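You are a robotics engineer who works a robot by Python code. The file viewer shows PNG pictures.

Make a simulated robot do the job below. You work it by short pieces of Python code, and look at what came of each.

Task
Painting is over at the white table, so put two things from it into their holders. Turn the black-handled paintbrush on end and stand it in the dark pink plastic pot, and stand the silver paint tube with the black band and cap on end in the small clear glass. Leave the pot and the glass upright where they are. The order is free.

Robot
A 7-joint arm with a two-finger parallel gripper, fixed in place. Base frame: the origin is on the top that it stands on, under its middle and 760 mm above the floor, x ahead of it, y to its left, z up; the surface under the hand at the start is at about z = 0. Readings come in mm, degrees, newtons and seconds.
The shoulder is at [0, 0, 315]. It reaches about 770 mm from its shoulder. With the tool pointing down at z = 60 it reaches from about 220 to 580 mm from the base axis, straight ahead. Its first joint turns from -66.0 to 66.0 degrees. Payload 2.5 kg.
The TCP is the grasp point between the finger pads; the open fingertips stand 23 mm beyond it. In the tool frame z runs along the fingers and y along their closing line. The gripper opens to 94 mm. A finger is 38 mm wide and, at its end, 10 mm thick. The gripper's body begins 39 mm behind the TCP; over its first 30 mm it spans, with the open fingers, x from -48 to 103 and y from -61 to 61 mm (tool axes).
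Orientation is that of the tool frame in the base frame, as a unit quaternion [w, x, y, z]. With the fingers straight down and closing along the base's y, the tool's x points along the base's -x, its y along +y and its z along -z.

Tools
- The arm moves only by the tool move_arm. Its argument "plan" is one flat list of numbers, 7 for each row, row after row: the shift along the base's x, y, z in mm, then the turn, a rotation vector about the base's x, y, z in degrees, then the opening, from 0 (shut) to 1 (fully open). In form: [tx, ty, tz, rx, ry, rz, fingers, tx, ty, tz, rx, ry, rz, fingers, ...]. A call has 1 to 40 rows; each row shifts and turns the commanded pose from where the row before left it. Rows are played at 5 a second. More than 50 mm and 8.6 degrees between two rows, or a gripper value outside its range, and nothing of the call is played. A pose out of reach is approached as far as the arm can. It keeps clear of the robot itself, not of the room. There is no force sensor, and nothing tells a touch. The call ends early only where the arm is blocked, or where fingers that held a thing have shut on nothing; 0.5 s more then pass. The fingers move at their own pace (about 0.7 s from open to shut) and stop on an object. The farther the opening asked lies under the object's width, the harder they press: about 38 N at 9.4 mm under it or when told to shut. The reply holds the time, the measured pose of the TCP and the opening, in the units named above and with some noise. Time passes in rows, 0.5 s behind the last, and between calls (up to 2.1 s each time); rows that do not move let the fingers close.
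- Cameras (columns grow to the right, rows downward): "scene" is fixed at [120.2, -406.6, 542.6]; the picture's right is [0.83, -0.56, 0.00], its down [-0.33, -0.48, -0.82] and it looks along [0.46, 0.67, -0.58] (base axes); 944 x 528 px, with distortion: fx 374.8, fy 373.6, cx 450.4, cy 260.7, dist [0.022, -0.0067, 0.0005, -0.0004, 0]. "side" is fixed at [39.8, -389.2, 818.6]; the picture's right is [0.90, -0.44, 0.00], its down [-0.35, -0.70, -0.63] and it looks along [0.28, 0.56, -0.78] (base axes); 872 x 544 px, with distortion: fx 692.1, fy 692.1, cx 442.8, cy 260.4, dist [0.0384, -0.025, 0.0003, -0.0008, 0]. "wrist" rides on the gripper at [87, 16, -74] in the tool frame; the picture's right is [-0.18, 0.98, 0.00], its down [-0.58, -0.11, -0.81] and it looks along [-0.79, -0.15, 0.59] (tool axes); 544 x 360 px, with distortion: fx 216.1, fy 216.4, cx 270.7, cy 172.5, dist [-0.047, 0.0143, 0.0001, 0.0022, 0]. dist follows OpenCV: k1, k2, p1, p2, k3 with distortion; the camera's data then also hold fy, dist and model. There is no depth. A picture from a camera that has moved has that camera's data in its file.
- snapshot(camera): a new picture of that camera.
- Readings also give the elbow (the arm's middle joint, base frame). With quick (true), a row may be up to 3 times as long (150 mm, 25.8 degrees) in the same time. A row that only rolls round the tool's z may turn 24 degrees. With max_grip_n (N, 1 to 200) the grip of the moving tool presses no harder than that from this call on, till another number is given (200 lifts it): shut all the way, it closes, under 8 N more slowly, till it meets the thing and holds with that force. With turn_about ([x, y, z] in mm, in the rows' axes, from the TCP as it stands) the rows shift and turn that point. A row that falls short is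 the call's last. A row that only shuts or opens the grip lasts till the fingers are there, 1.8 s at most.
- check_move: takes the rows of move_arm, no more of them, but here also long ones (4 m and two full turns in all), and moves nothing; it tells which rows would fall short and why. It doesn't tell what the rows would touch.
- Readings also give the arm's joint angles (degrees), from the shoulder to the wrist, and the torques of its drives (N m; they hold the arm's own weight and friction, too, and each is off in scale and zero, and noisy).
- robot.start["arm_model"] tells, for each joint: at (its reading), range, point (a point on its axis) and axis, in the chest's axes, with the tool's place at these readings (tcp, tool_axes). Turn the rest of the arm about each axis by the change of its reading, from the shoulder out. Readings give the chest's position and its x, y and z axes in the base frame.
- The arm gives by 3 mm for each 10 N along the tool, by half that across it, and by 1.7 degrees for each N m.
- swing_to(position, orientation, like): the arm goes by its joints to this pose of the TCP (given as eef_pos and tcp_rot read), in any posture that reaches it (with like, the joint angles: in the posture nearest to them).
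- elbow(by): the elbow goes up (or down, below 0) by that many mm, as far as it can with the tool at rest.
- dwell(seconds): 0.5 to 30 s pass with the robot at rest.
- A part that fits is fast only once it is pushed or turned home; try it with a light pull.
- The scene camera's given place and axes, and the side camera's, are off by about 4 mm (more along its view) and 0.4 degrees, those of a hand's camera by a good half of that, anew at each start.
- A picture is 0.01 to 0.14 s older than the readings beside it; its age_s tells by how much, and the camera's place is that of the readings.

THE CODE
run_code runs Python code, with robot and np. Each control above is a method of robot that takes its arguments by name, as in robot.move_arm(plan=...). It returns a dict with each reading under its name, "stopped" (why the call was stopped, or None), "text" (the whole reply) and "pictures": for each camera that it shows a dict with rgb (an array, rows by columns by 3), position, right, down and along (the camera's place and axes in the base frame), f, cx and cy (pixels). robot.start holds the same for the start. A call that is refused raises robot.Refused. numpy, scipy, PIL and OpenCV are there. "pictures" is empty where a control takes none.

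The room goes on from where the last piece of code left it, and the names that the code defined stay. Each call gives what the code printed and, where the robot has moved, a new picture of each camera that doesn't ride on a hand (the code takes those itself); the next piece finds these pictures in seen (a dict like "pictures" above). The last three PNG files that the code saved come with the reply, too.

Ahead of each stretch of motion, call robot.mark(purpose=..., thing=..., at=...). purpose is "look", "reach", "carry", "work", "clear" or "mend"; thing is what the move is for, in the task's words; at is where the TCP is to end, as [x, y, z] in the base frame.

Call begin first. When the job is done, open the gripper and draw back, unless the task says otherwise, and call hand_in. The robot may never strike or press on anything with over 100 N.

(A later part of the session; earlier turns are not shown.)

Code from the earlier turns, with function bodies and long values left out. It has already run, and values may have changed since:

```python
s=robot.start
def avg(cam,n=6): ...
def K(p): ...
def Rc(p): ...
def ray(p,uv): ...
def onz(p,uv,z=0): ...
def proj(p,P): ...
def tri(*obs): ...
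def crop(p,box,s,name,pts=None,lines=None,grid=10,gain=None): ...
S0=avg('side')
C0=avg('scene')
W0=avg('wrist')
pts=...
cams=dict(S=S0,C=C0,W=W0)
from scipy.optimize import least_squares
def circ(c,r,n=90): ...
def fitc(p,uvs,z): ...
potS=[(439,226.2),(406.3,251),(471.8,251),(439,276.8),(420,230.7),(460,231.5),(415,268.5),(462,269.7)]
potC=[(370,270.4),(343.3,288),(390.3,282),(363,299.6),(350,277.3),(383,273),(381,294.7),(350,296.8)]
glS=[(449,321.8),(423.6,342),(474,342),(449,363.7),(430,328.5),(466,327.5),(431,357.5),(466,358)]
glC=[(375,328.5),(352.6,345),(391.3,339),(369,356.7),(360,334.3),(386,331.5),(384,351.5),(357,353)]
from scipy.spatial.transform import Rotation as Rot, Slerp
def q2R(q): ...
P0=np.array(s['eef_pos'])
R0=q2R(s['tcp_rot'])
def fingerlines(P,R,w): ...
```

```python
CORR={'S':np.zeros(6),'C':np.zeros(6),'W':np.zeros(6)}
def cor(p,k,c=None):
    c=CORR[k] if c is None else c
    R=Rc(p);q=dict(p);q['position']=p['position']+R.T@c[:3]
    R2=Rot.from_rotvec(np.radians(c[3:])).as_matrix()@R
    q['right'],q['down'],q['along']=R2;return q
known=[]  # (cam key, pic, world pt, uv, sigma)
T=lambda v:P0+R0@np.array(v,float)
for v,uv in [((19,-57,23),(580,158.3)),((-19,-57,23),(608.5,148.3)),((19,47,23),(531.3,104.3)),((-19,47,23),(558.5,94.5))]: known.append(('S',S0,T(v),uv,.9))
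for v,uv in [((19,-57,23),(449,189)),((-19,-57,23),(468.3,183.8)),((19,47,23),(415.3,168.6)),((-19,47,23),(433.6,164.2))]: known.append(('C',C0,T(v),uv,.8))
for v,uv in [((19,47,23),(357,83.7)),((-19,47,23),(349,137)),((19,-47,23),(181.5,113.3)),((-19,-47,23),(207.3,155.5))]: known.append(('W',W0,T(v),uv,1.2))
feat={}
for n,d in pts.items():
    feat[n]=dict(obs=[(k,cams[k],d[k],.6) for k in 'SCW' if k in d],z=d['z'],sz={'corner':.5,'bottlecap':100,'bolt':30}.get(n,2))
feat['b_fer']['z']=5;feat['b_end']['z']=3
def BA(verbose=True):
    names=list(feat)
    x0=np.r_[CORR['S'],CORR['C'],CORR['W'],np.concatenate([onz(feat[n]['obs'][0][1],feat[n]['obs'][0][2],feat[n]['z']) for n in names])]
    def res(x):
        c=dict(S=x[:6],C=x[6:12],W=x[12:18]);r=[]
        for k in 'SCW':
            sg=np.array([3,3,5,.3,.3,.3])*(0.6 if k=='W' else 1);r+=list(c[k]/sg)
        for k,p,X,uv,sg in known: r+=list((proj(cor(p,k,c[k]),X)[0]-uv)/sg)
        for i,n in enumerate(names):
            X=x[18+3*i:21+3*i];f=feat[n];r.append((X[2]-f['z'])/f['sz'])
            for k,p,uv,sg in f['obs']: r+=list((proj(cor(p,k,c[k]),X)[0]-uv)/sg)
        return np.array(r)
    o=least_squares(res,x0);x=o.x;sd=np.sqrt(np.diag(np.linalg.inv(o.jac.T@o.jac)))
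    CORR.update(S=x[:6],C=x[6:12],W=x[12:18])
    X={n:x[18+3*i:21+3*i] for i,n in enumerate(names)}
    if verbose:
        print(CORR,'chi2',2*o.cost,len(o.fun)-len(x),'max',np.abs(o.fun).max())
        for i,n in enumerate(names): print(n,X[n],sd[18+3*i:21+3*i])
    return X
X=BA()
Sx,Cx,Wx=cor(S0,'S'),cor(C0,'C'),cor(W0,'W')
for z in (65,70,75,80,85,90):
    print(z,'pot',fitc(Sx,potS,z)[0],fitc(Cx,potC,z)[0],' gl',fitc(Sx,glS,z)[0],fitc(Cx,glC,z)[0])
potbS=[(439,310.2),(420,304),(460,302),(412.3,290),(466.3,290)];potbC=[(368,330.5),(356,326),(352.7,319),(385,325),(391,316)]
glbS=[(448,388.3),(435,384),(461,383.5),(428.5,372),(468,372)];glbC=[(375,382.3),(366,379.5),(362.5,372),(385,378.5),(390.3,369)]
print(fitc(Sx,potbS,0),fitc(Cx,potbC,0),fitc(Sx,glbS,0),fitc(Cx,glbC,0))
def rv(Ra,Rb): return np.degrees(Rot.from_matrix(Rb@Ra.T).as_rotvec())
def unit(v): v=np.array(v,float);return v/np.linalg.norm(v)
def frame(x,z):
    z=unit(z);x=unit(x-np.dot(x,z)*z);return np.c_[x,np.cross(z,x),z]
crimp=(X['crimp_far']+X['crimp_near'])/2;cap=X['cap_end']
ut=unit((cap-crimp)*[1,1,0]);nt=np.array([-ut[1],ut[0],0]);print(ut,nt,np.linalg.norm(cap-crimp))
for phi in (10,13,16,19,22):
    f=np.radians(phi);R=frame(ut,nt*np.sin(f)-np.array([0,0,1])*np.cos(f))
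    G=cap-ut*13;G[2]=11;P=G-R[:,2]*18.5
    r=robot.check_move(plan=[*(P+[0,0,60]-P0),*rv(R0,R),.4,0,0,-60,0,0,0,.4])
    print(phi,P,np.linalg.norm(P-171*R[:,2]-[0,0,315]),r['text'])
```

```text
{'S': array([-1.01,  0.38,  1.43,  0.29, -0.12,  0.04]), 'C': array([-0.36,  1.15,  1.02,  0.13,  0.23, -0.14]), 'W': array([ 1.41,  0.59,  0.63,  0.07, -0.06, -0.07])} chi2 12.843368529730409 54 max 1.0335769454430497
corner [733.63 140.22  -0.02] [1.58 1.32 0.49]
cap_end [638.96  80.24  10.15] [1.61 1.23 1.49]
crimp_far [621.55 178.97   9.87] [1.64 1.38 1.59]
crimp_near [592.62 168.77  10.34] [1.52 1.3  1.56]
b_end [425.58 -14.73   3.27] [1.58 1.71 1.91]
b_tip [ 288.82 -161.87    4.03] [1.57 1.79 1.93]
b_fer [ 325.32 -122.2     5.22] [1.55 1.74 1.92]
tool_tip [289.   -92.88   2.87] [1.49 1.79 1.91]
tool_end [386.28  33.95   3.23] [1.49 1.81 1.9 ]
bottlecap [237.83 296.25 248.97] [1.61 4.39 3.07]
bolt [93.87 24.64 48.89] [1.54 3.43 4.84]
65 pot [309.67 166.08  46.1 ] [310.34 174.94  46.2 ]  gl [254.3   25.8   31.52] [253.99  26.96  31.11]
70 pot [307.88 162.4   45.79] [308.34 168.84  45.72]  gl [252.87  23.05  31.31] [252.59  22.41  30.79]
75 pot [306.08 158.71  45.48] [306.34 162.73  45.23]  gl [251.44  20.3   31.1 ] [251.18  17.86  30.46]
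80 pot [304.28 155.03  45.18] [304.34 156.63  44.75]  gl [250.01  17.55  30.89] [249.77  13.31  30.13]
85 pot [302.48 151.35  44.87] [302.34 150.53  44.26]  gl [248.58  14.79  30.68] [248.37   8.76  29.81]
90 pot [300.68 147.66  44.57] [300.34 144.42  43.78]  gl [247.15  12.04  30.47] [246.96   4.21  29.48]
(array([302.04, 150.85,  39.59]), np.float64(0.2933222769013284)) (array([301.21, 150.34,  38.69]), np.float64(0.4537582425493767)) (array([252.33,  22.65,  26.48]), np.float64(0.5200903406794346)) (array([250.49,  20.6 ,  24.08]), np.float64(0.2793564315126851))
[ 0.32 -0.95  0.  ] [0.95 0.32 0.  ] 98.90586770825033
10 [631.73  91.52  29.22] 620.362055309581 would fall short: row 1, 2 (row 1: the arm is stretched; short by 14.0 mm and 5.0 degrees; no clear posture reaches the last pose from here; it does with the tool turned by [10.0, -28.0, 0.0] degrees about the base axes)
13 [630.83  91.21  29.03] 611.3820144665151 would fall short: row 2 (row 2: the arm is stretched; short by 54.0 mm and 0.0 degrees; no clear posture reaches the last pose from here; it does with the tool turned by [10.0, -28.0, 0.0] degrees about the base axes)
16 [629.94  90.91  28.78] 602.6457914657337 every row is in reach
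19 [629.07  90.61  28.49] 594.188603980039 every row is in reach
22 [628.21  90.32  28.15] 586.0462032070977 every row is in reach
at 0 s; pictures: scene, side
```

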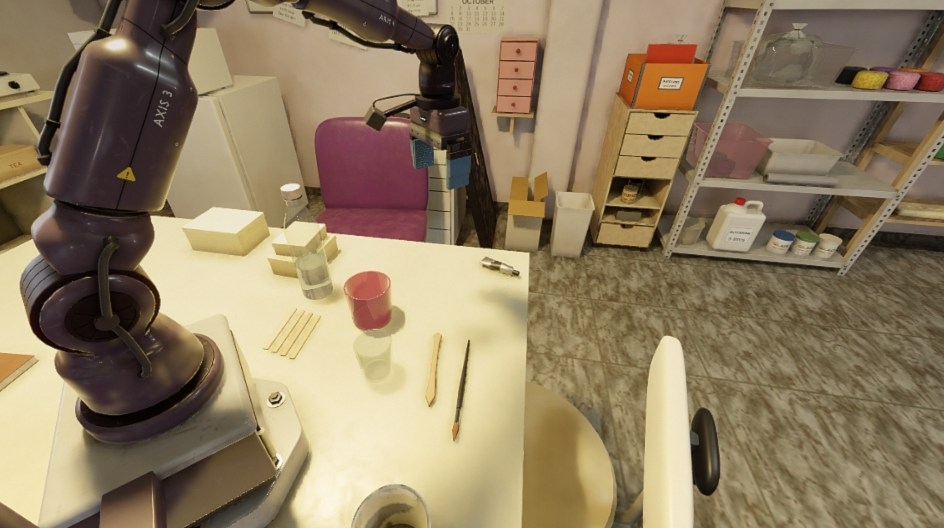

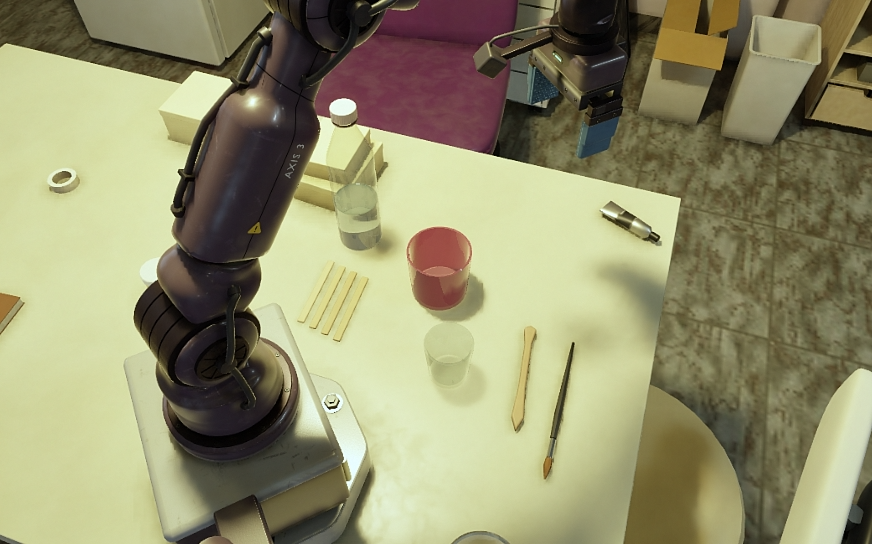

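```python
am=s['arm_model'];SH=np.array([0,0,315.])
AX=np.array(am['axis']);PT=np.array(am['point']);AT=np.array(am['at']);RNG=np.array(am['range'])
def FK(q,full=False):
    R=np.eye(3);t=np.zeros(3);ps=[]
    for i in range(7):
        ps.append(R@PT[i]+t+SH)
        Ri=Rot.from_rotvec(unit(AX[i])*np.radians(q[i]-AT[i])).as_matrix()
        t=t+R@(PT[i]-Ri@PT[i]);R=R@Ri
    P=R@np.array(am['tcp'])+t+SH;Rt=R@np.array(am['tool_axes']).T
    return (P,Rt,ps) if full else (P,Rt)
def IK(P,R,q0):
    def res(q):
        p,r=FK(q);return np.r_[p-P,rv(r,R)*3,0.003*(q-q0),0.005*q[2]]
    o=least_squares(res,np.clip(q0,RNG[:,0]+.1,RNG[:,1]-.1),bounds=(RNG[:,0],RNG[:,1]));return o.x,np.abs(o.fun[:6]).max()
for j4 in (2,10,15,20,30):
    q=AT.copy();q[3]=j4;print(j4,np.linalg.norm(FK(q,True)[2][5]-SH))
# tube outline points
for n,p,uvs in [('S',Sx,[(650.5,226),(641,238),(652,231),(648.3,237.7),(659.8,235.5),(656,241.7),(636.5,217.3),(628,229),(624.5,209.5),(614.5,220)]),('W',Wx,[(285,107.3),(280.5,99.3),(282,106),(279.3,101.3),(276,109.5),(273.2,104.5),(297,102.5),(291,93),(307.5,98.3),(303,86)])]:
    print(n,[tuple(np.round([(onz(p,uv,10.5)-cap)@-ut,(onz(p,uv,10.5)-cap)@nt],1).tolist()) for uv in uvs])
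```

```text
2 600.9071068682936
10 602.5295502859128
15 602.0528183959975
20 600.4300447654008
30 593.7609041256163
S [(22.3, 13.6), (18.5, -17.1), (14.8, 6.6), (11.0, -8.8), (1.2, 7.3), (-1.8, -7.3), (48.2, 13.4), (43.3, -16.0), (71.2, 13.8), (69.1, -15.5)]
W [(18.1, 12.0), (18.9, -10.0), (14.1, 6.0), (14.6, -6.9), (-0.9, 7.7), (-0.0, -6.3), (44.8, 13.5), (43.6, -12.7), (67.4, 14.6), (70.1, -15.3)]
at 0 s; pictures: none, as the robot has not moved
```

```python
from scipy.interpolate import CubicSpline, PchipInterpolator
Z=np.array([0,0,1.])
CMD=dict(P=np.array([445.55,107.2,311.9]),R=np.diag([-1.,1,-1]),g=1.0)
def rows_from(poses,start=None):
    st=start or CMD;P,R=st['P'],st['R'];out=[]
    for p,r,g in poses:
        out.append([*(p-P),*rv(R,r),float(np.clip(g,0,1))]);P,R=p,r
    return np.array(out)
def sample(fn,vmax=42,wmax=7.8,ramp=3,end=.3,start=.3):
    # fn(t)->(P,R,g); even pace with soft start and stop
    ts=np.linspace(0,1,401);ps=[fn(t) for t in ts]
    c=np.r_[0,np.cumsum([max(np.linalg.norm(b[0]-a[0])/vmax,np.linalg.norm(rv(a[1],b[1]))/wmax,1e-9) for a,b in zip(ps,ps[1:])])]
    for n in range(1,200):
        i=np.arange(n);w=np.minimum(1,np.minimum(start+(1-start)*i/ramp,end+(1-end)*(n-1-i)/ramp))
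        if w.sum()>=c[-1]:break
    return [fn(t) for t in np.interp(np.cumsum(w)/w.sum()*c[-1],c,ts)]
def slerp(Ra,Rb,t): return Rot.from_rotvec(np.radians(rv(Ra,Rb))*t).as_matrix()@Ra
def bez(ps,t):
    ps=[np.array(p,float) for p in ps]
    while len(ps)>1: ps=[a*(1-t)+b*t for a,b in zip(ps,ps[1:])]
    return ps[0]
def ss(t,a=0,b=1):
    t=np.clip((t-a)/(b-a),0,1);return t*t*(3-2*t)
def lin(t,a=0,b=1): return float(np.clip((t-a)/(b-a),0,1))
LAST=None
def play(poses,**kw):
    global LAST
    rows=rows_from(poses);r=robot.move_arm(plan=[float(x) for x in rows.ravel()],**kw);LAST=r
    CMD.update(P=poses[-1][0].copy(),R=poses[-1][1].copy(),g=poses[-1][2])
    print(len(rows),'rows',r['stopped'],'\n',r['text']);print('err',np.array(r['eef_pos'])-CMD['P'],rv(CMD['R'],q2R(r['tcp_rot'])))
    return r
def check(poses,start=None):
    rows=rows_from(poses,start);return robot.check_move(plan=[float(x) for x in rows.ravel()])['text']
def side_R(az,down):
    a,d=np.radians([az,down]);return frame(Z,[np.cos(a)*np.cos(d),np.sin(a)*np.cos(d),-np.sin(d)])
GL=np.array([252.5,22.5,0]);POT=np.array([302,151,0.])
f=np.radians(18.5);Rg=frame(ut,nt*np.sin(f)-Z*np.cos(f))
G=cap-ut*14;G[2]=10.3;Pg=G-Rg[:,2]*19.3
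Ppre=Pg-Rg[:,2]*42
Pa,Ra=CMD['P'],CMD['R']
app=sample(lambda t:(bez([Pa,Pa*.4+Ppre*.6+Z*90,Ppre-Rg[:,2]*60,Ppre],t),slerp(Ra,Rg,lin(t,0,.95)),1+(36/94-1)*lin(t,0,.8)))
print(len(app),check(app))
qg,e=IK(Pg,Rg,np.array([-10,70,0,30,0,50,-100.]));print(qg,e)
for az in (100,115,130,145):
    Rp=side_R(az,9);q0=np.array([10,50,0,90,60,90,0.])
    for zz in (175,95):
        Pp=GL+Z*zz-Rp[:,2]*5
        best=min([IK(Pp,Rp,q0*[1,1,1,1,sg,1,1]) for sg in (1,-1)],key=lambda a:a[1]);print(az,zz,best)
    Pp=GL+Z*175-Rp[:,2]*5
    print(np.linalg.norm(rv(Rg,Rp)),check([(Ppre,Rg,.4),(Pg,Rg,.4),(Ppre,Rg,.4)]+[(bez([Ppre,[520,60,200],[330,0,200],Pp],t),slerp(Rg,Rp,t),.4) for t in np.linspace(.05,1,20)]+[(Pp-Z*80,Rp,.4)]))
```

```text
18 every row is in reach
[  -7.     87.83    1.27   28.43    3.49   45.67 -103.99] 8.200535694413702e-05
100 175 (array([ 23.4 ,  48.53,  -4.69, 122.01,  53.33,  89.51,   5.59]), np.float64(6.401293214253201e-05))
100 95 (array([ 23.15,  64.28,  -4.69, 113.92,  54.99,  85.52,  -0.91]), np.float64(5.362313234513749e-05))
161.3912434867482 every row is in reach
115 175 (array([ 18.71,  50.52,  -4.3 , 114.56,  43.66,  94.15,   7.95]), np.float64(4.889356691251123e-05))
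115 95 (array([ 18.23,  65.41,  -4.67, 106.72,  44.91,  89.61,   2.6 ]), np.float64(3.4583057072268275e-05))
172.6992123943042 would fall short: row 12, 13, 14, 15, 16, 17, 18, 19, 20, 21, 22, 23, 24 (row 12: joint 1, 7 at its end (1 is at the shoulder); short by 13.0 mm and 5.0 degrees; another posture of the arm reaches the last pose)
130 175 (array([ 13.65,  52.56,  -3.85, 107.99,  34.52,  98.86,   8.45]), np.float64(3.253847768291962e-05))
130 95 (array([ 12.95,  66.84,  -4.59, 100.26,  35.54,  94.  ,   4.08]), np.float64(3.8608054760040815e-05))
175.9389397031248 every row is in reach
145 175 (array([  8.33,  54.38,  -3.36, 102.61,  25.53, 103.04,   7.31]), np.float64(6.0590847100639194e-05))
145 95 (array([ 7.41, 68.25, -4.46, 94.89, 26.51, 97.98,  3.77]), np.float64(6.849803570408767e-05))
164.60694984967483 every row is in reach
at 0 s; pictures: scene, side
```

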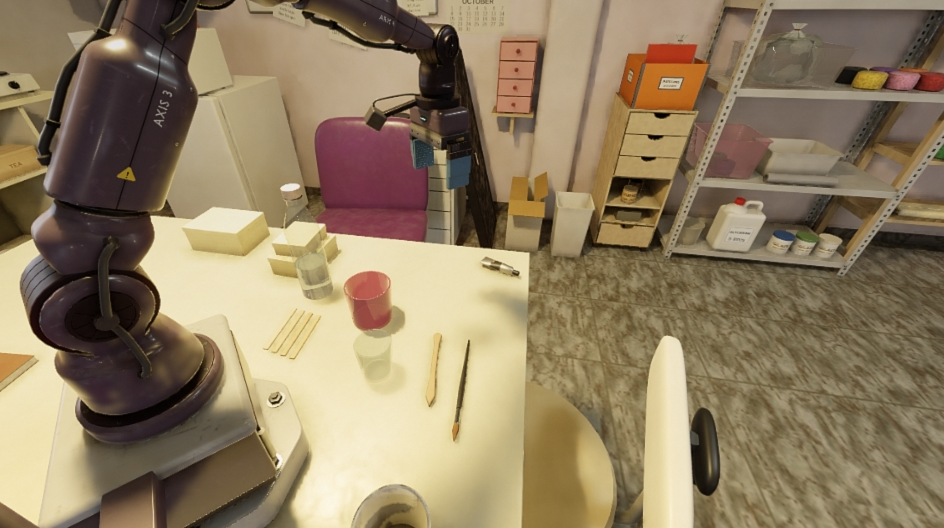

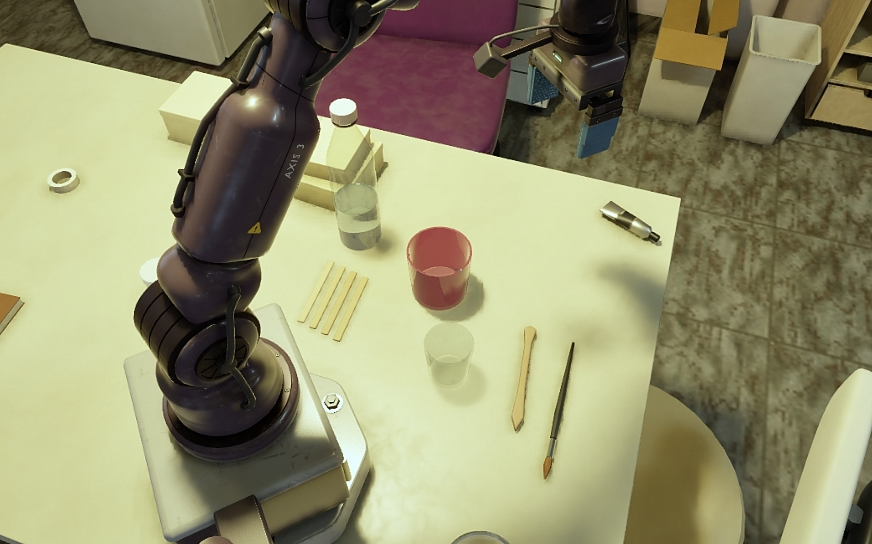

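```python
print('chair',tri((Sx,(862,370)),(Cx,(670,336))))
robot.mark(purpose='reach',thing='silver paint tube',at=[float(v) for v in Pg])
r=play(app)
W1=avg('wrist');S1=avg('side');C1=avg('scene');r1=r
P1=np.array(r['eef_pos']);R1=q2R(r['tcp_rot'])
ax=np.array([cap,crimp])
for p,k,box,sc,n in [(W1,'W',(150,0,400,220),5,'a.png'),(S1,'S',(560,140,700,270),7,'b.png'),(C1,'C',(460,205,560,295),10,'c.png')]:
    q=cor(p,k);crop(q,box,sc,n,lines=[proj(q,l) for l in fingerlines(P1,R1,r['opening'])]+[proj(q,ax)])
```

```text
chair (array([ 742.71, -223.31,    7.1 ]), [2.9, 2.9])
18 rows None 
 clock: 4.0
eef_pos: [617.2, 86.6, 67.7]
tcp_rot: [-0.129, 0.802, -0.576, 0.094]
opening: 35.9
joint angles: [1.1, 77.8, 21.8, 44.5, -23.6, 42.5, -93.0]
joint torques: [0.06, -13.23, 0.94, -4.7, 0.07, -0.41, -0.02]
elbow: [298.6, 2.9, 356.2]
joints allow a turn about the tool's z of: [290.0, -90.0]
chest position: [-0.6, -0.1, 314.5]
chest axes: [[1.0, 0.0, 0.0], [0.0, 1.0, 0.0], [0.0, 0.0, 1.0]]
err [ 1.17 -0.63 -0.73] [-0.16  0.09 -0.19]
at 4 s; pictures: scene, side, a.png, b.png, c.png
```

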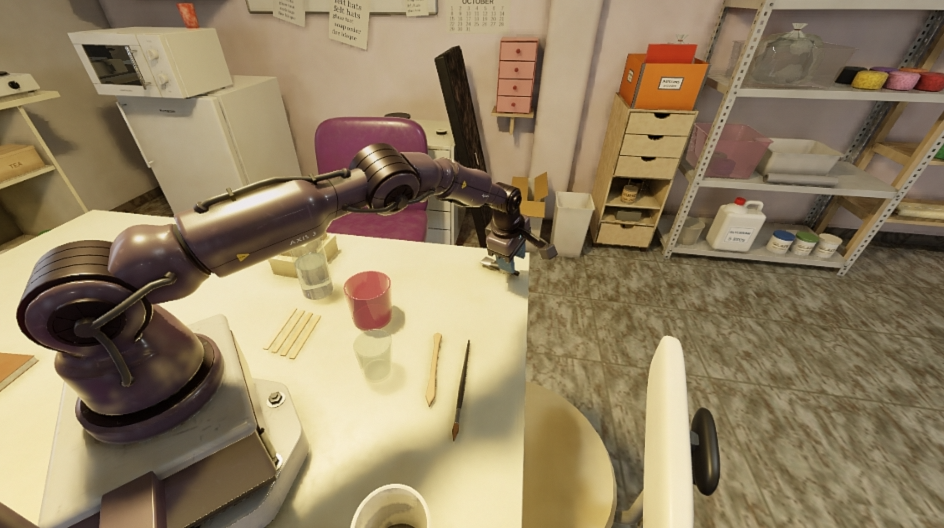

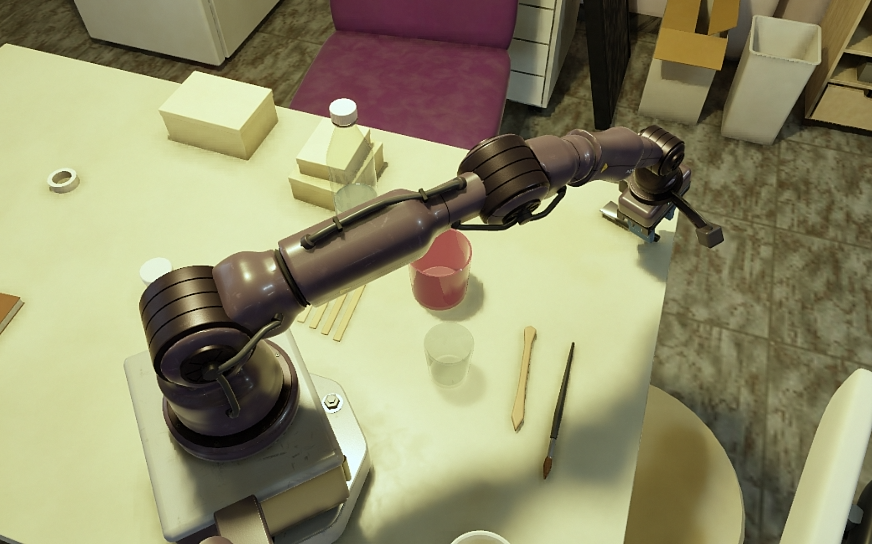

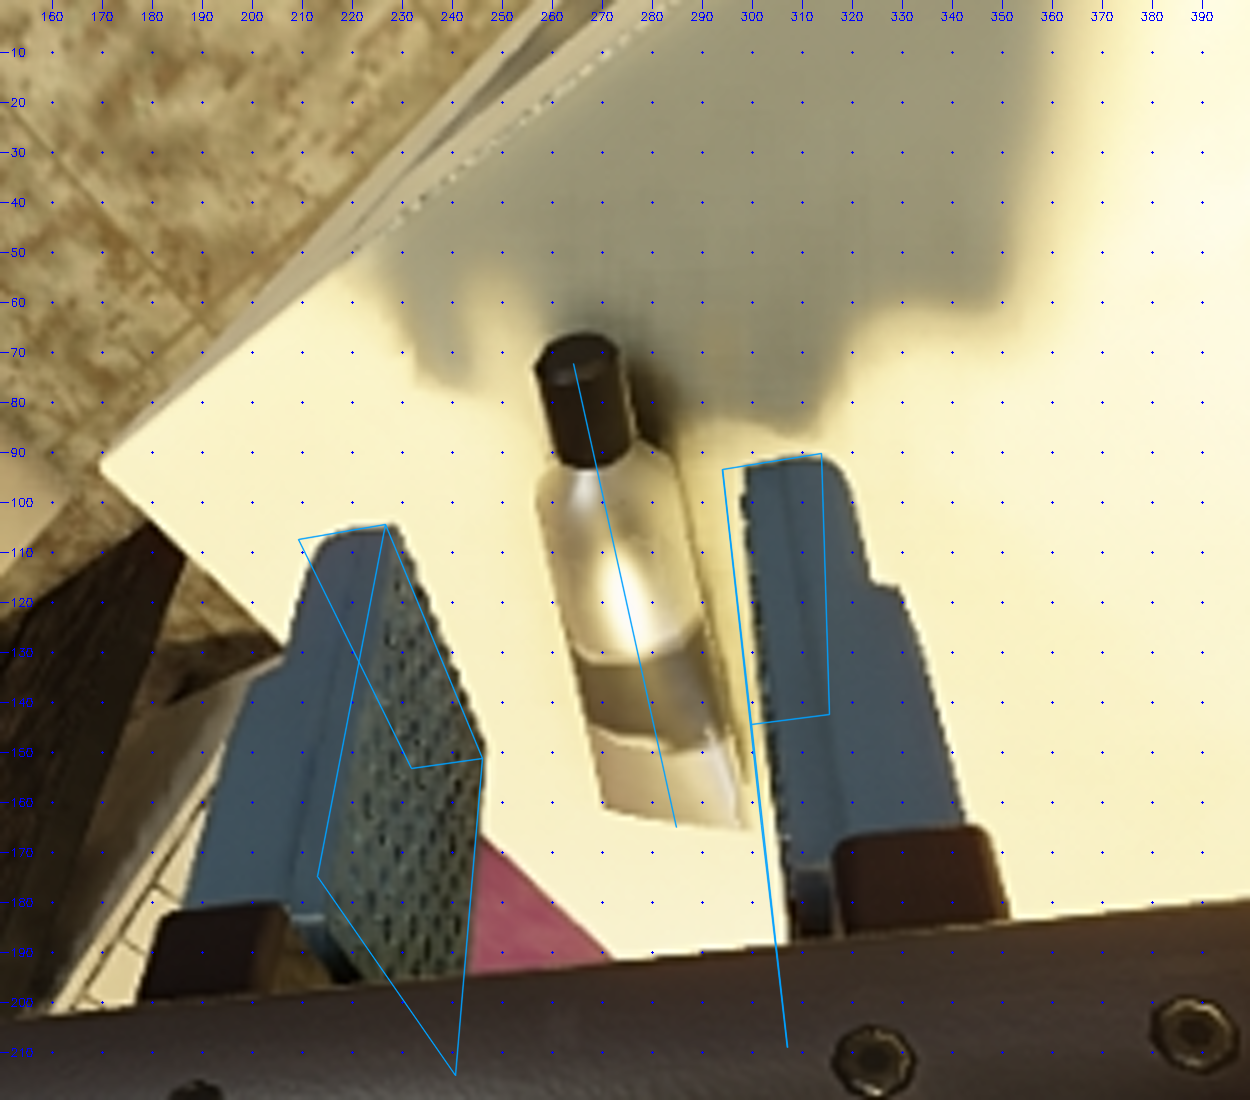

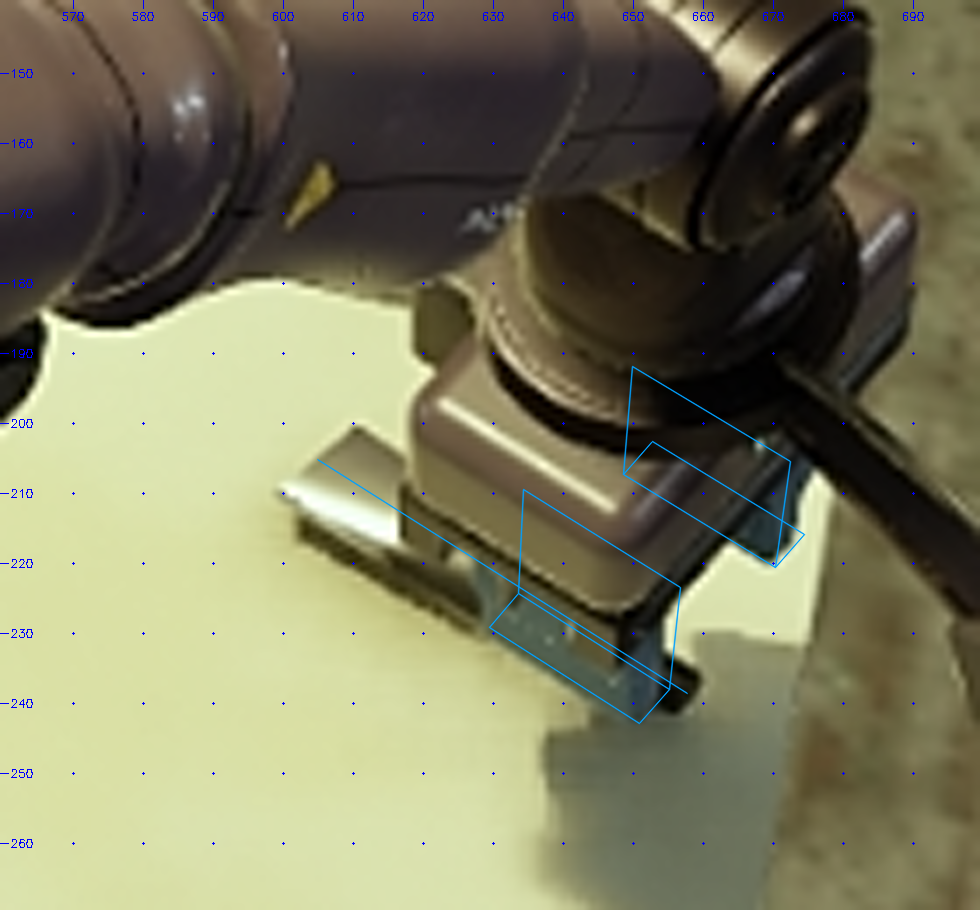

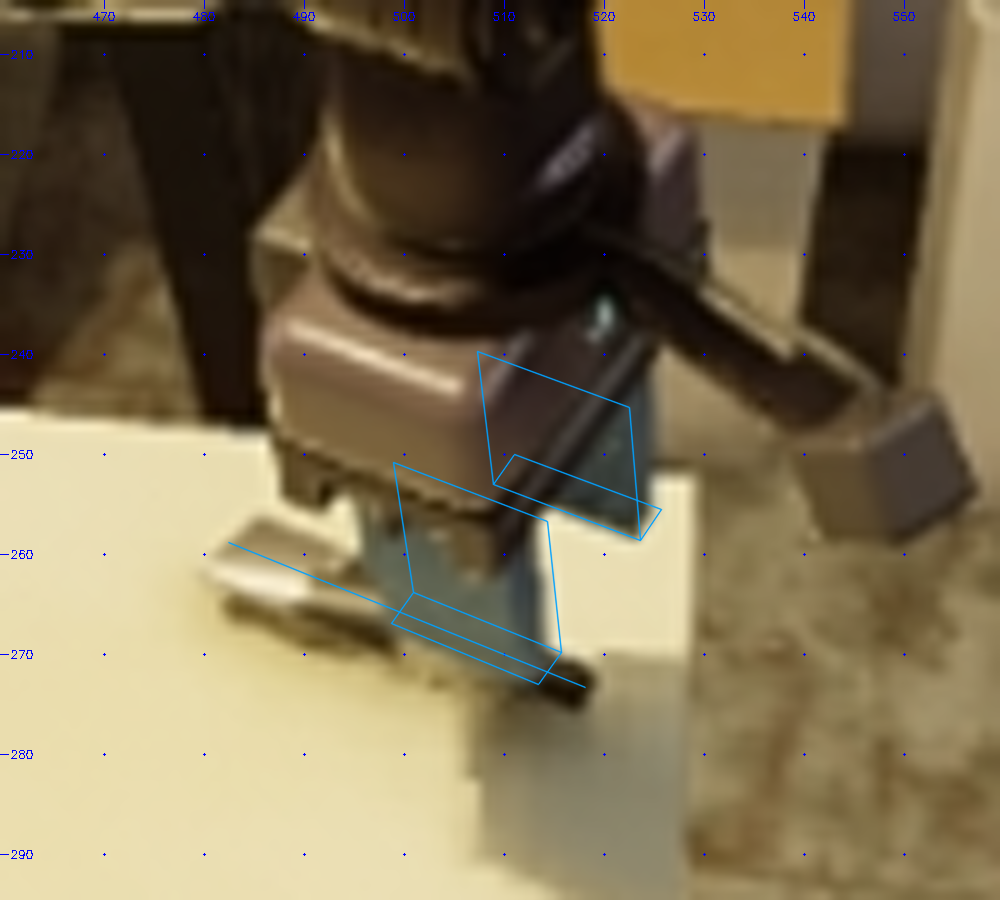

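```python
feat['cap_end']['obs'].append(('W',W1,(265.2,71.2),.8))
feat['crimp_far']['obs'].append(('W',W1,(270.5,161.3),.8))
feat['crimp_near']['obs'].append(('W',W1,(299,165.3),.8))
feat['corner']['obs'].append(('W',W1,(169.3,92.8),.8))
for n in ('cap_end','crimp_far','crimp_near'): feat[n]['sz']=5
T1=lambda v:P1+R1@np.array(v,float)
for v,uv in [((19,18,23),(297.8,92.7)),((19,-18,23),(228.8,104.3)),((-19,-18,23),(246.5,149.5))]: known.append(('W',W1,T1(v),uv,1.0))
known.append(('S',S1,T1((19,-18,23)),(670.3,220.7),.8));known.append(('C',C1,T1((19,-18,23)),(523.7,258.5),.8))
X=BA()
Wx1=cor(W1,'W')
cap=X['cap_end'];crimp=(X['crimp_far']+X['crimp_near'])/2
ut=unit((cap-crimp)*[1,1,0]);nt=np.array([-ut[1],ut[0],0]);print(ut,np.linalg.norm(cap-crimp))
def axd(p,uv,a,u):
    o,d=ray(p,uv);n=unit(np.cross(d,u));t=np.linalg.lstsq(np.c_[u,-d],o-a,rcond=None)[0];return round(t[0],1),round((o-a)@n,1)
ua=unit(crimp-cap)
for uv in [(256.7,73.5),(273.7,70),(260.5,90),(276.5,86),(257,99),(284.5,92),(264.3,130),(289.5,124),(267.5,146),(295,145)]: print(uv,axd(Wx1,uv,cap,ua))
print('cam in tool',R1.T@(W1['position']-P1),R0.T@(W0['position']-P0))
print('cap,crimp in tool',R1.T@(cap-P1),R1.T@(crimp-P1))
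crop(Wx1,(205,55,335,175),9,'a.png',lines=[proj(Wx1,l) for l in fingerlines(P1,R1,35.9)]+[proj(Wx1,[cap,crimp])])
Wx=cor(W0,'W')
crop(Wx,(140,70,420,210),5,'b.png',lines=[proj(Wx,l) for l in fingerlines(P0,R0,94)])
```

```text
{'S': array([-1.23, -0.24,  1.25,  0.34, -0.14,  0.03]), 'C': array([-0.51,  0.7 ,  0.83,  0.18,  0.21, -0.14]), 'W': array([ 0.55,  1.04,  0.06,  0.06, -0.15, -0.01])} chi2 29.738026471578408 72 max 2.472720792437599
corner [732.91 139.5   -0.1 ] [0.89 0.86 0.48]
cap_end [639.08  79.91   9.98] [0.71 0.95 1.41]
crimp_far [622.49 179.27   8.55] [0.77 1.11 1.19]
crimp_near [593.77 169.17   8.76] [0.67 0.99 1.1 ]
b_end [425.48 -15.04   3.26] [1.43 1.52 1.91]
b_tip [ 288.7  -162.11    4.03] [1.37 1.54 1.93]
b_fer [ 325.22 -122.45    5.22] [1.37 1.51 1.92]
tool_tip [288.89 -93.12   2.87] [1.31 1.58 1.91]
tool_end [386.18  33.65   3.21] [1.35 1.63 1.9 ]
bottlecap [237.9  296.34 248.73] [1.57 4.38 3.03]
bolt [93.75 24.52 48.88] [1.33 3.39 4.82]
[ 0.31 -0.95  0.  ] 99.2677214489604
(256.7, 73.5) (np.float64(-0.0), np.float64(5.7))
(273.7, 70) (np.float64(0.4), np.float64(-5.5))
(260.5, 90) (np.float64(12.3), np.float64(5.9))
(276.5, 86) (np.float64(12.2), np.float64(-5.5))
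(257, 99) (np.float64(18.4), np.float64(9.9))
(284.5, 92) (np.float64(17.9), np.float64(-10.3))
(264.3, 130) (np.float64(48.7), np.float64(10.8))
(289.5, 124) (np.float64(48.4), np.float64(-10.6))
(267.5, 146) (np.float64(68.0), np.float64(11.8))
(295, 145) (np.float64(74.3), np.float64(-12.7))
cam in tool [ 85.59  16.86 -73.68] [ 86.08  14.58 -74.16]
cap,crimp in tool [13.2   0.54 60.67] [-86.06   0.17  61.96]
at 4 s; pictures: a.png, b.png
```

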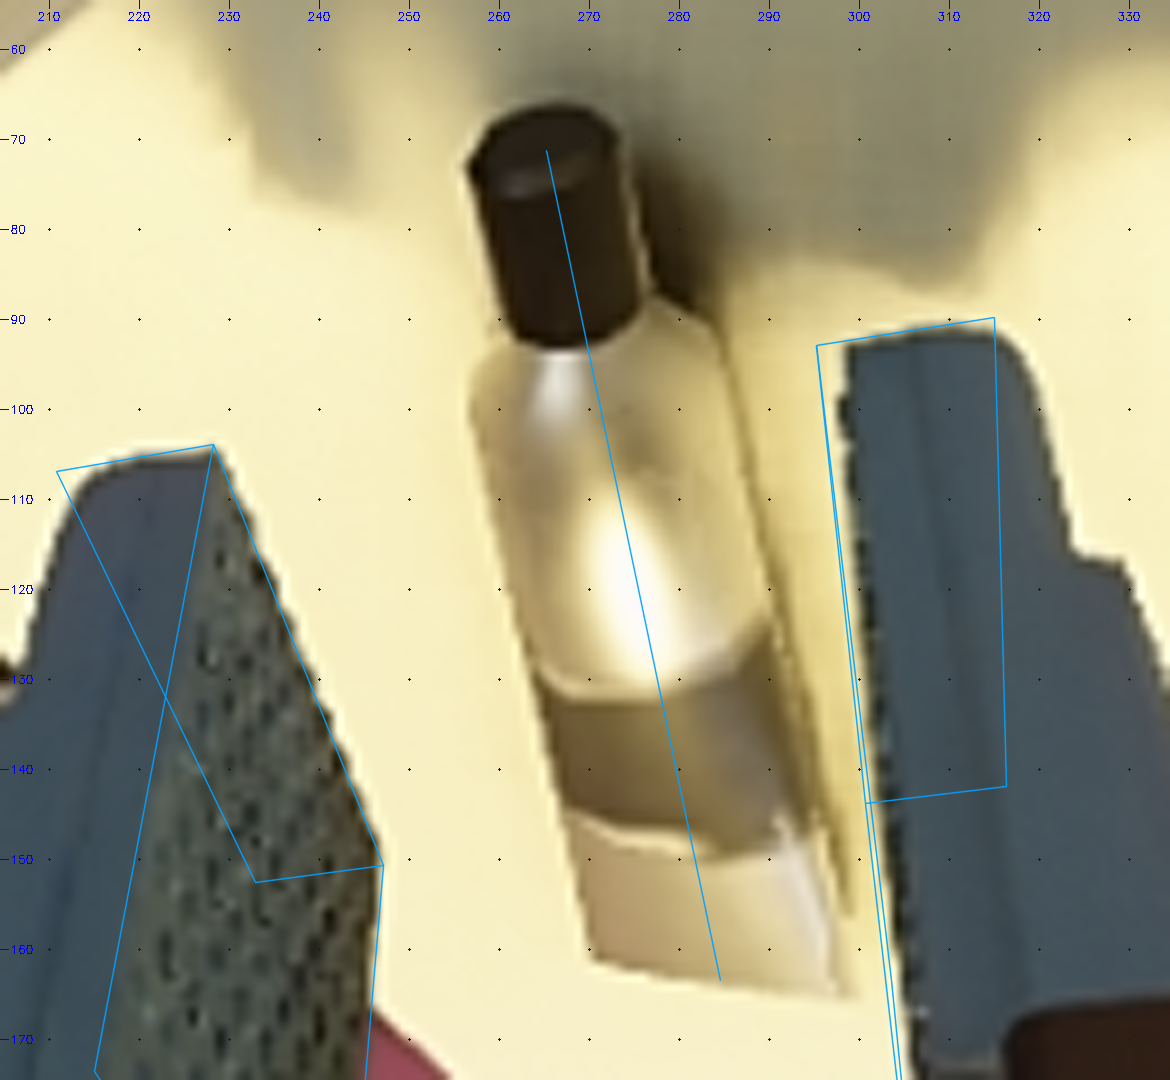

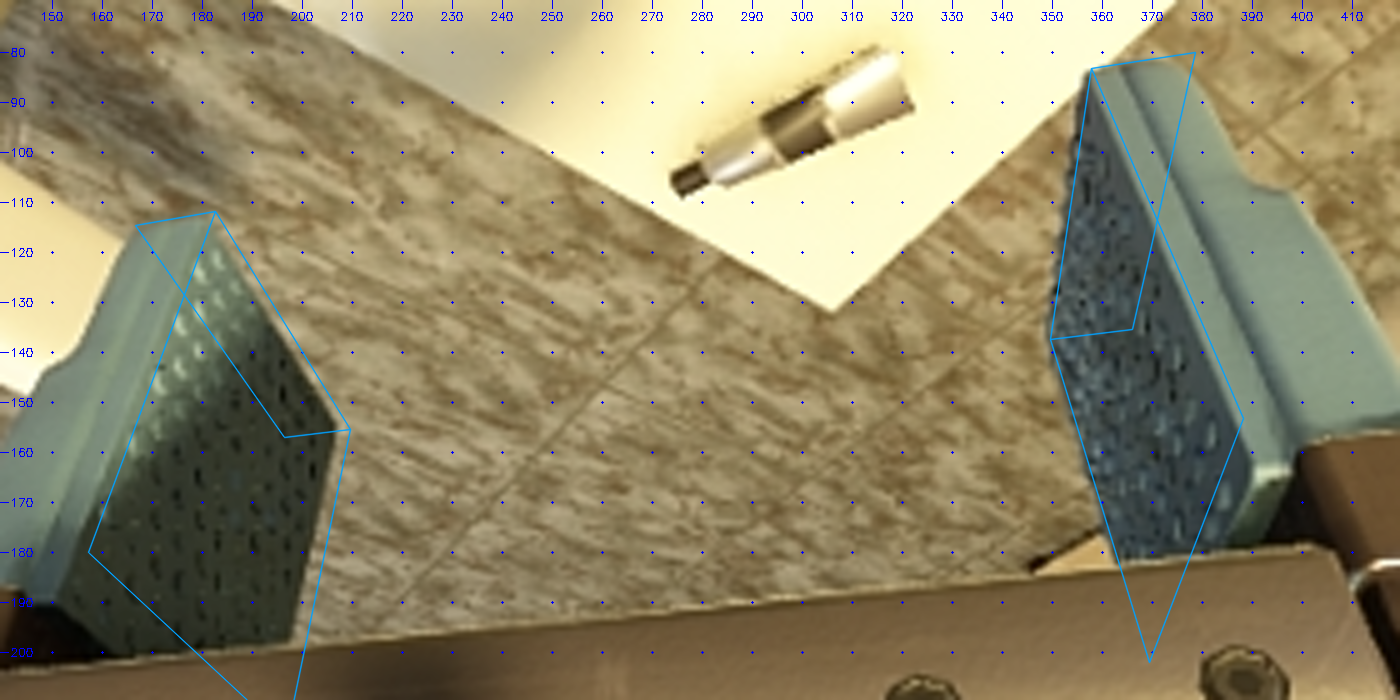

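```python
f=np.radians(17.5);Rg=frame(ut,nt*np.sin(f)-Z*np.cos(f))
G=cap-ut*14;G[2]=10.1
off=np.array([.6,-.3,-.4])
Pg=G-Rg[:,2]*19.0-off
print(Pg,np.linalg.norm(Pg-171*Rg[:,2]-SH))
Pa,Ra=CMD['P'],CMD['R']
dn=[(Pa+(Pg-Pa)*t,slerp(Ra,Rg,t),g/94) for t,g in [(.25,36),(.55,31),(.8,31),(.94,25),(1,25)]]+[(Pg,Rg,0)]
c=check(dn);print(c)
if c.startswith('every'):
    robot.mark(purpose='reach',thing='silver paint tube',at=[float(v) for v in Pg])
    r=play(dn,max_grip_n=18)
    W2=avg('wrist');S2=avg('side');P2=np.array(r['eef_pos']);R2=q2R(r['tcp_rot'])
    q=cor(W2,'W');crop(q,(190,50,350,210),6,'a.png',lines=[proj(q,[cap,crimp])])
    crop(S2,(560,140,700,270),6,'b.png')
    print(R2.T@(cap-P2),R2.T@(crimp-P2))
```

```text
[628.69  91.73  28.62] 597.607215260175
every row is in reach
6 rows None 
 clock: 6.0
eef_pos: [630.4, 92.8, 29.3]
tcp_rot: [-0.125, 0.799, -0.581, 0.088]
opening: 20.9
joint angles: [-2.8, 91.3, 23.1, 22.8, -22.5, 50.3, -97.0]
joint torques: [-0.12, -11.27, 0.42, -4.41, 0.1, -0.25, -0.11]
elbow: [296.7, 25.9, 283.5]
joints allow a turn about the tool's z of: [280.0, -80.0]
chest position: [-0.6, -0.1, 314.5]
chest axes: [[1.0, 0.0, 0.0], [0.0, 1.0, 0.0], [0.0, 0.0, 1.0]]
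err [1.71 1.07 0.68] [ 0.28 -0.   -0.18]
[15.03  1.74 19.64] [-84.22   2.57  21.25]
at 6 s; pictures: scene, side, a.png, b.png
```

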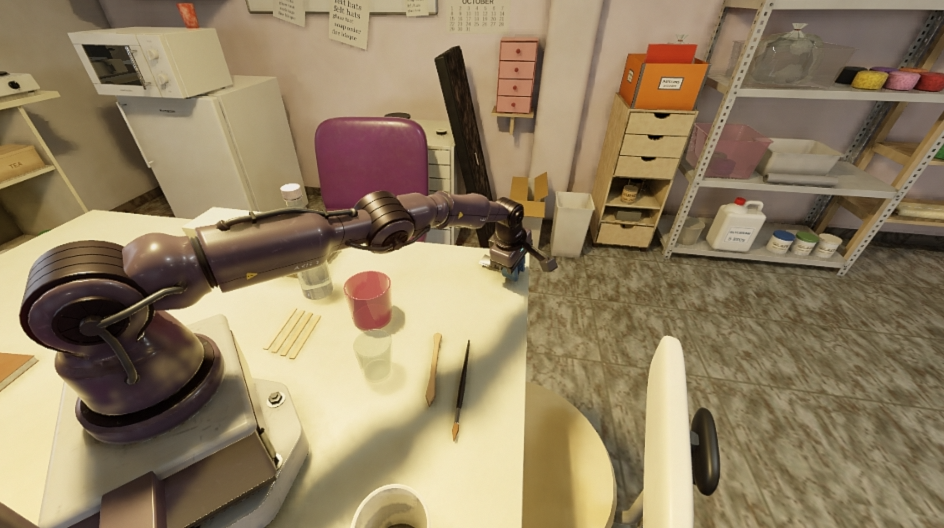

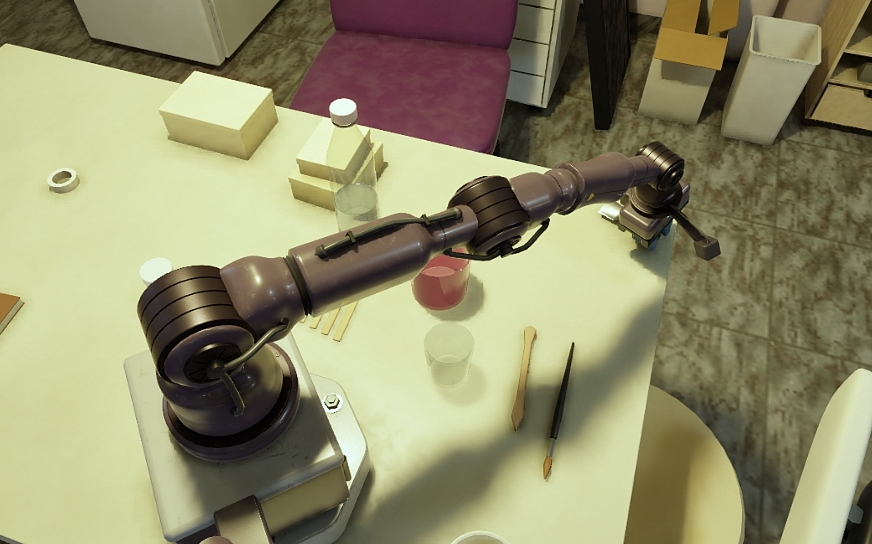

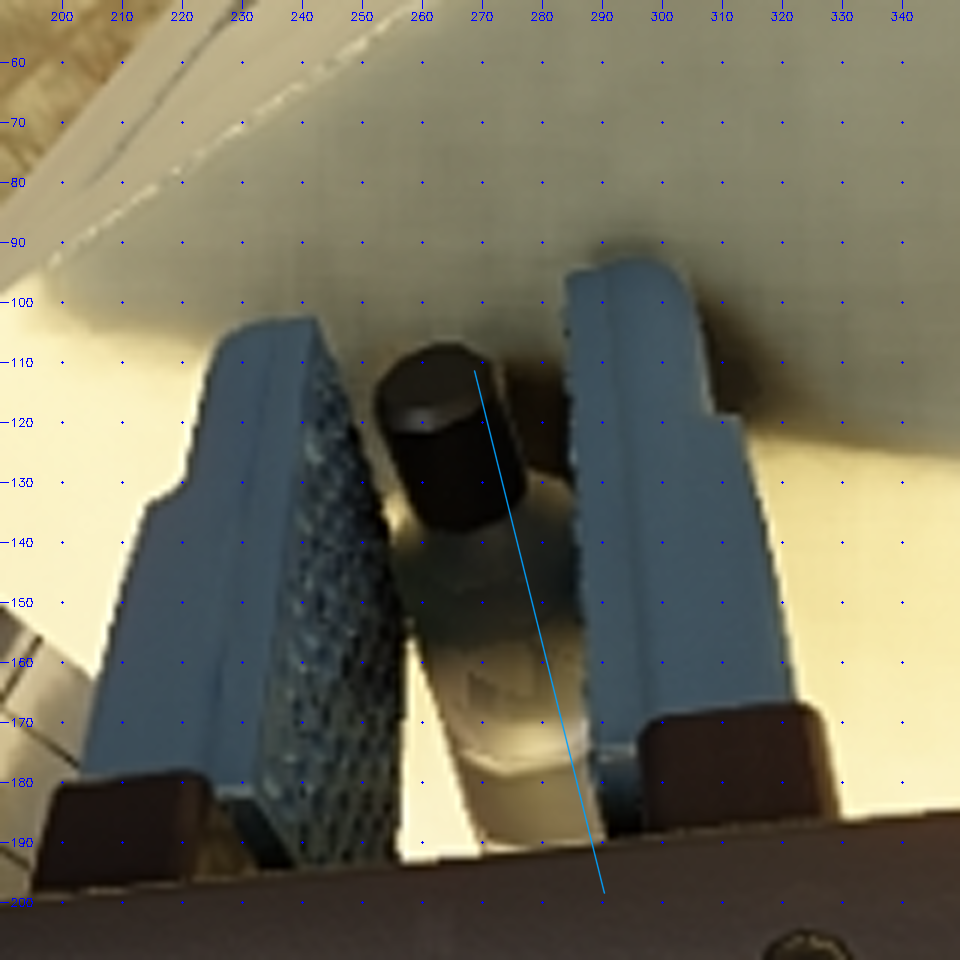

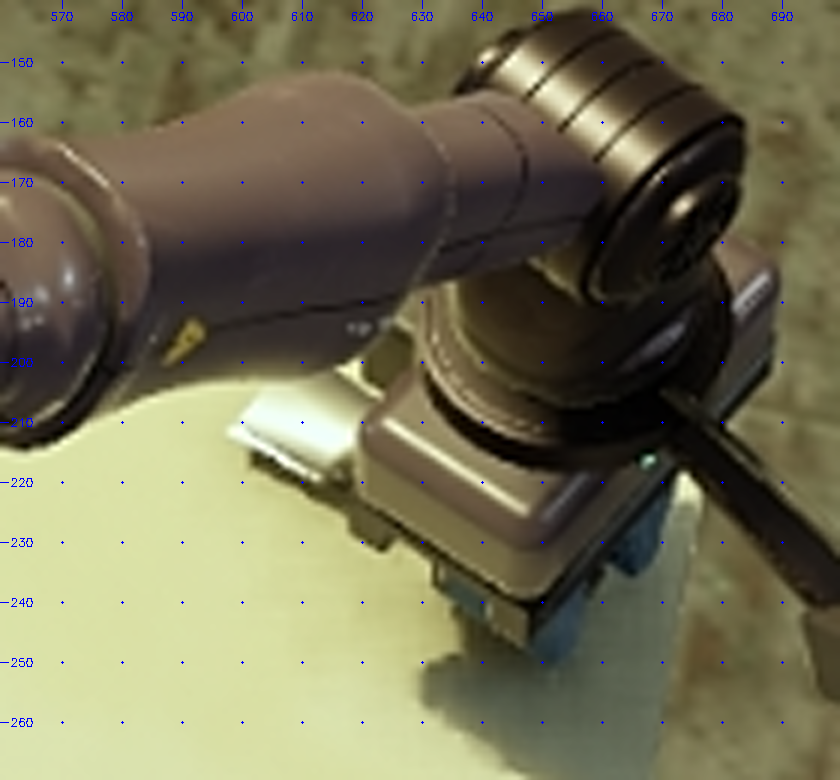

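```python
OBS={'pot':(302,151,45,85),'glass':(252.5,22.5,31,70.5),'bottle':(238,296,35,250),'mug':(170,-245,45,100),'base':(0,0,150,100)}
def boxpts(x,y,z,n=5):
    g=np.array(np.meshgrid(np.linspace(*x,n),np.linspace(*y,n),np.linspace(*z,n))).reshape(3,-1).T;return g
def toolpts(w):
    return dict(fing=np.r_[boxpts((-19,19),(w/2,w/2+10),(-39,23)),boxpts((-19,19),(-w/2-10,-w/2),(-39,23))],
      body=np.r_[boxpts((-48,35),(-61,61),(-100,-39),9),boxpts((-45,45),(-45,45),(-215,-100))],cam=boxpts((70,112),(-5,38),(-100,-55)))
def dcyl(P,o):
    dr=np.hypot(P[:,0]-o[0],P[:,1]-o[1])-o[2];dz=P[:,2]-o[3]
    return np.where((dr<0)&(dz<0),np.maximum(dr,dz),np.hypot(np.maximum(dr,0),np.maximum(dz,0))).min()
def clear(poses,held=None,w=None,q0=None):
    q=np.array(LAST['joint angles'] if q0 is None else q0,float)
    for i,(P,R,g) in enumerate(poses):
        tp=toolpts(g*94 if w is None else w)
        if held is not None: tp['held']=held
        out=[]
        for n,v in tp.items():
            V=v@R.T+P;ds={k:dcyl(V,o) for k,o in OBS.items()};ds['table']=V[:,2].min();k=min(ds,key=ds.get);out.append(f'{n}:{k} {ds[k]:.0f}')
        q,e=IK(P,R,q);print(i,P.round(0),out,q.round(0),round(e,1))
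tubeT=boxpts((-85,15),(-12,12),(8,31),6)
AZ=130;Rp=side_R(AZ,8);fw=unit(Rp[:,2]*[1,1,0])
crT=np.array([-84.5,0,20.5])
Pp=GL+fw*2+Z*7-Rp@crT;Pov=Pp+Z*85;print(Pp,Pov)
qa,_=IK(Pg,Rg,qg);qb,_=IK(Pov,Rp,np.array([13,52,-4,108,35,99,8.]))
Ea=Rg@FK(qa)[1].T;print(qa,qb)
def carry(t):
    u=lin(t,.04,.95);R=FK(qa+(qb-qa)*u)[1];R=Rot.from_matrix(R).as_matrix()
    return bez([Plift,Plift+[-30,-8,90],[450,30,200],Pov+[30,-10,50],Pov],t),R,0
Plift=Pg+np.array([-10,-3,32.])
lift=[(Pg+(Plift-Pg)*t,Rg,0) for t in (.15,.5,1)]
cs=sample(carry);cs[-1]=(Pov,Rp,0)
print(check(lift+cs));clear(cs,tubeT,21)
```

```text
[256.7   17.49  93.53] [256.7   17.49 178.53]
[  -7.37   89.35    0.39   25.1     3.82   48.4  -102.96] [ 15.44  52.67  -1.94 107.56  33.78  99.36   9.64]
every row is in reach
0 [614.  87.  72.] ['fing:table 44', 'body:table 91', 'cam:table 113', 'held:table 39'] [ -3.  76.  11.  45. -10.  43. -98.] 0.0
1 [610.  86.  81.] ['fing:table 52', 'body:table 101', 'cam:table 120', 'held:table 47'] [ -5.  74.   6.  45.  -2.  45. -98.] 0.0
2 [604.  84.  90.] ['fing:table 62', 'body:table 113', 'cam:table 129', 'held:table 56'] [ -6.  73.   3.  45.   2.  50. -96.] 0.0
3 [594.  81. 102.] ['fing:table 75', 'body:table 128', 'cam:table 140', 'held:table 68'] [ -6.  72.   1.  44.   5.  55. -91.] 0.0
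4 [583.  78. 113.] ['fing:table 87', 'body:table 144', 'cam:table 152', 'held:table 80'] [ -6.  71.   0.  45.   7.  60. -85.] 0.0
5 [571.  74. 124.] ['fing:table 98', 'body:table 156', 'cam:table 163', 'held:table 91'] [ -5.  69.  -0.  46.   9.  65. -80.] 0.0
6 [558.  70. 134.] ['fing:table 106', 'body:table 161', 'cam:table 173', 'held:table 100'] [ -5.  67.  -0.  48.  10.  69. -75.] 0.0
7 [543.  66. 143.] ['fing:table 115', 'body:table 166', 'cam:table 183', 'held:table 109'] [ -4.  66.  -0.  50.  11.  72. -69.] 0.0
8 [527.  61. 152.] ['fing:table 123', 'body:table 170', 'cam:table 194', 'held:table 117'] [ -3.  64.  -0.  53.  12.  75. -64.] 0.0
9 [511.  57. 160.] ['fing:table 130', 'body:table 175', 'cam:table 206', 'held:table 126'] [ -2.  61.  -0.  56.  14.  78. -59.] 0.0
10 [494.  52. 167.] ['fing:table 137', 'body:table 178', 'cam:glass 213', 'held:table 132'] [ -1.  59.  -0.  59.  15.  80. -54.] 0.0
11 [476.  48. 174.] ['fing:table 143', 'body:table 177', 'cam:glass 213', 'held:table 134'] [ -0.  57.  -0.  63.  17.  83. -49.] 0.0
12 [458.  44. 180.] ['fing:pot 142', 'body:table 175', 'cam:glass 215', 'held:table 134'] [  1.  55.  -0.  67.  18.  85. -44.] 0.0
13 [440.  39. 185.] ['fing:pot 138', 'body:table 173', 'cam:glass 214', 'held:pot 132'] [  2.  53.  -1.  71.  19.  87. -39.] 0.0
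14 [421.  35. 190.] ['fing:pot 135', 'body:table 171', 'cam:glass 215', 'held:pot 128'] [  3.  52.  -1.  75.  21.  88. -34.] 0.0
15 [403.  32. 194.] ['fing:pot 130', 'body:table 169', 'cam:glass 214', 'held:pot 123'] [  4.  50.  -1.  79.  22.  90. -29.] 0.0
16 [384.  28. 198.] ['fing:pot 126', 'body:table 166', 'cam:glass 214', 'held:pot 115'] [  5.  49.  -1.  83.  24.  91. -25.] 0.0
17 [366.  25. 200.] ['fing:pot 122', 'body:table 164', 'cam:glass 214', 'held:pot 106'] [  7.  48.  -1.  86.  25.  93. -20.] 0.0
18 [349.  22. 202.] ['fing:glass 112', 'body:glass 152', 'cam:glass 215', 'held:pot 96'] [  8.  47.  -1.  90.  26.  94. -16.] 0.0
19 [332.  20. 202.] ['fing:glass 105', 'body:glass 136', 'cam:glass 215', 'held:pot 86'] [  9.  47.  -1.  93.  27.  95. -11.] 0.0
20 [316.  18. 202.] ['fing:glass 100', 'body:glass 121', 'cam:glass 215', 'held:glass 71'] [11. 47. -1. 97. 28. 96. -7.] 0.0
21 [302.  17. 201.] ['fing:glass 99', 'body:glass 109', 'cam:glass 213', 'held:glass 51'] [ 12.  47.  -1. 100.  30.  98.  -3.] 0.0
22 [289.  16. 198.] ['fing:glass 99', 'body:glass 100', 'cam:glass 210', 'held:glass 38'] [ 13.  48.  -1. 102.  31.  99.   2.] 0.0
23 [277.  15. 194.] ['fing:glass 98', 'body:glass 93', 'cam:glass 205', 'held:glass 33'] [ 15.  49.  -1. 104.  32. 100.   6.] 0.0
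24 [269.  16. 191.] ['fing:glass 96', 'body:glass 85', 'cam:glass 200', 'held:glass 30'] [ 16.  51.  -1. 105.  33. 100.   9.] 0.0
25 [265.  16. 187.] ['fing:glass 95', 'body:glass 80', 'cam:glass 196', 'held:glass 28'] [ 16.  52.  -1. 106.  34. 101.  12.] 0.0
26 [257.  17. 179.] ['fing:glass 86', 'body:glass 69', 'cam:glass 186', 'held:glass 20'] [ 17.  53.  -0. 108.  33.  99.  11.] 0.0
at 6 s; pictures: scene, side
```

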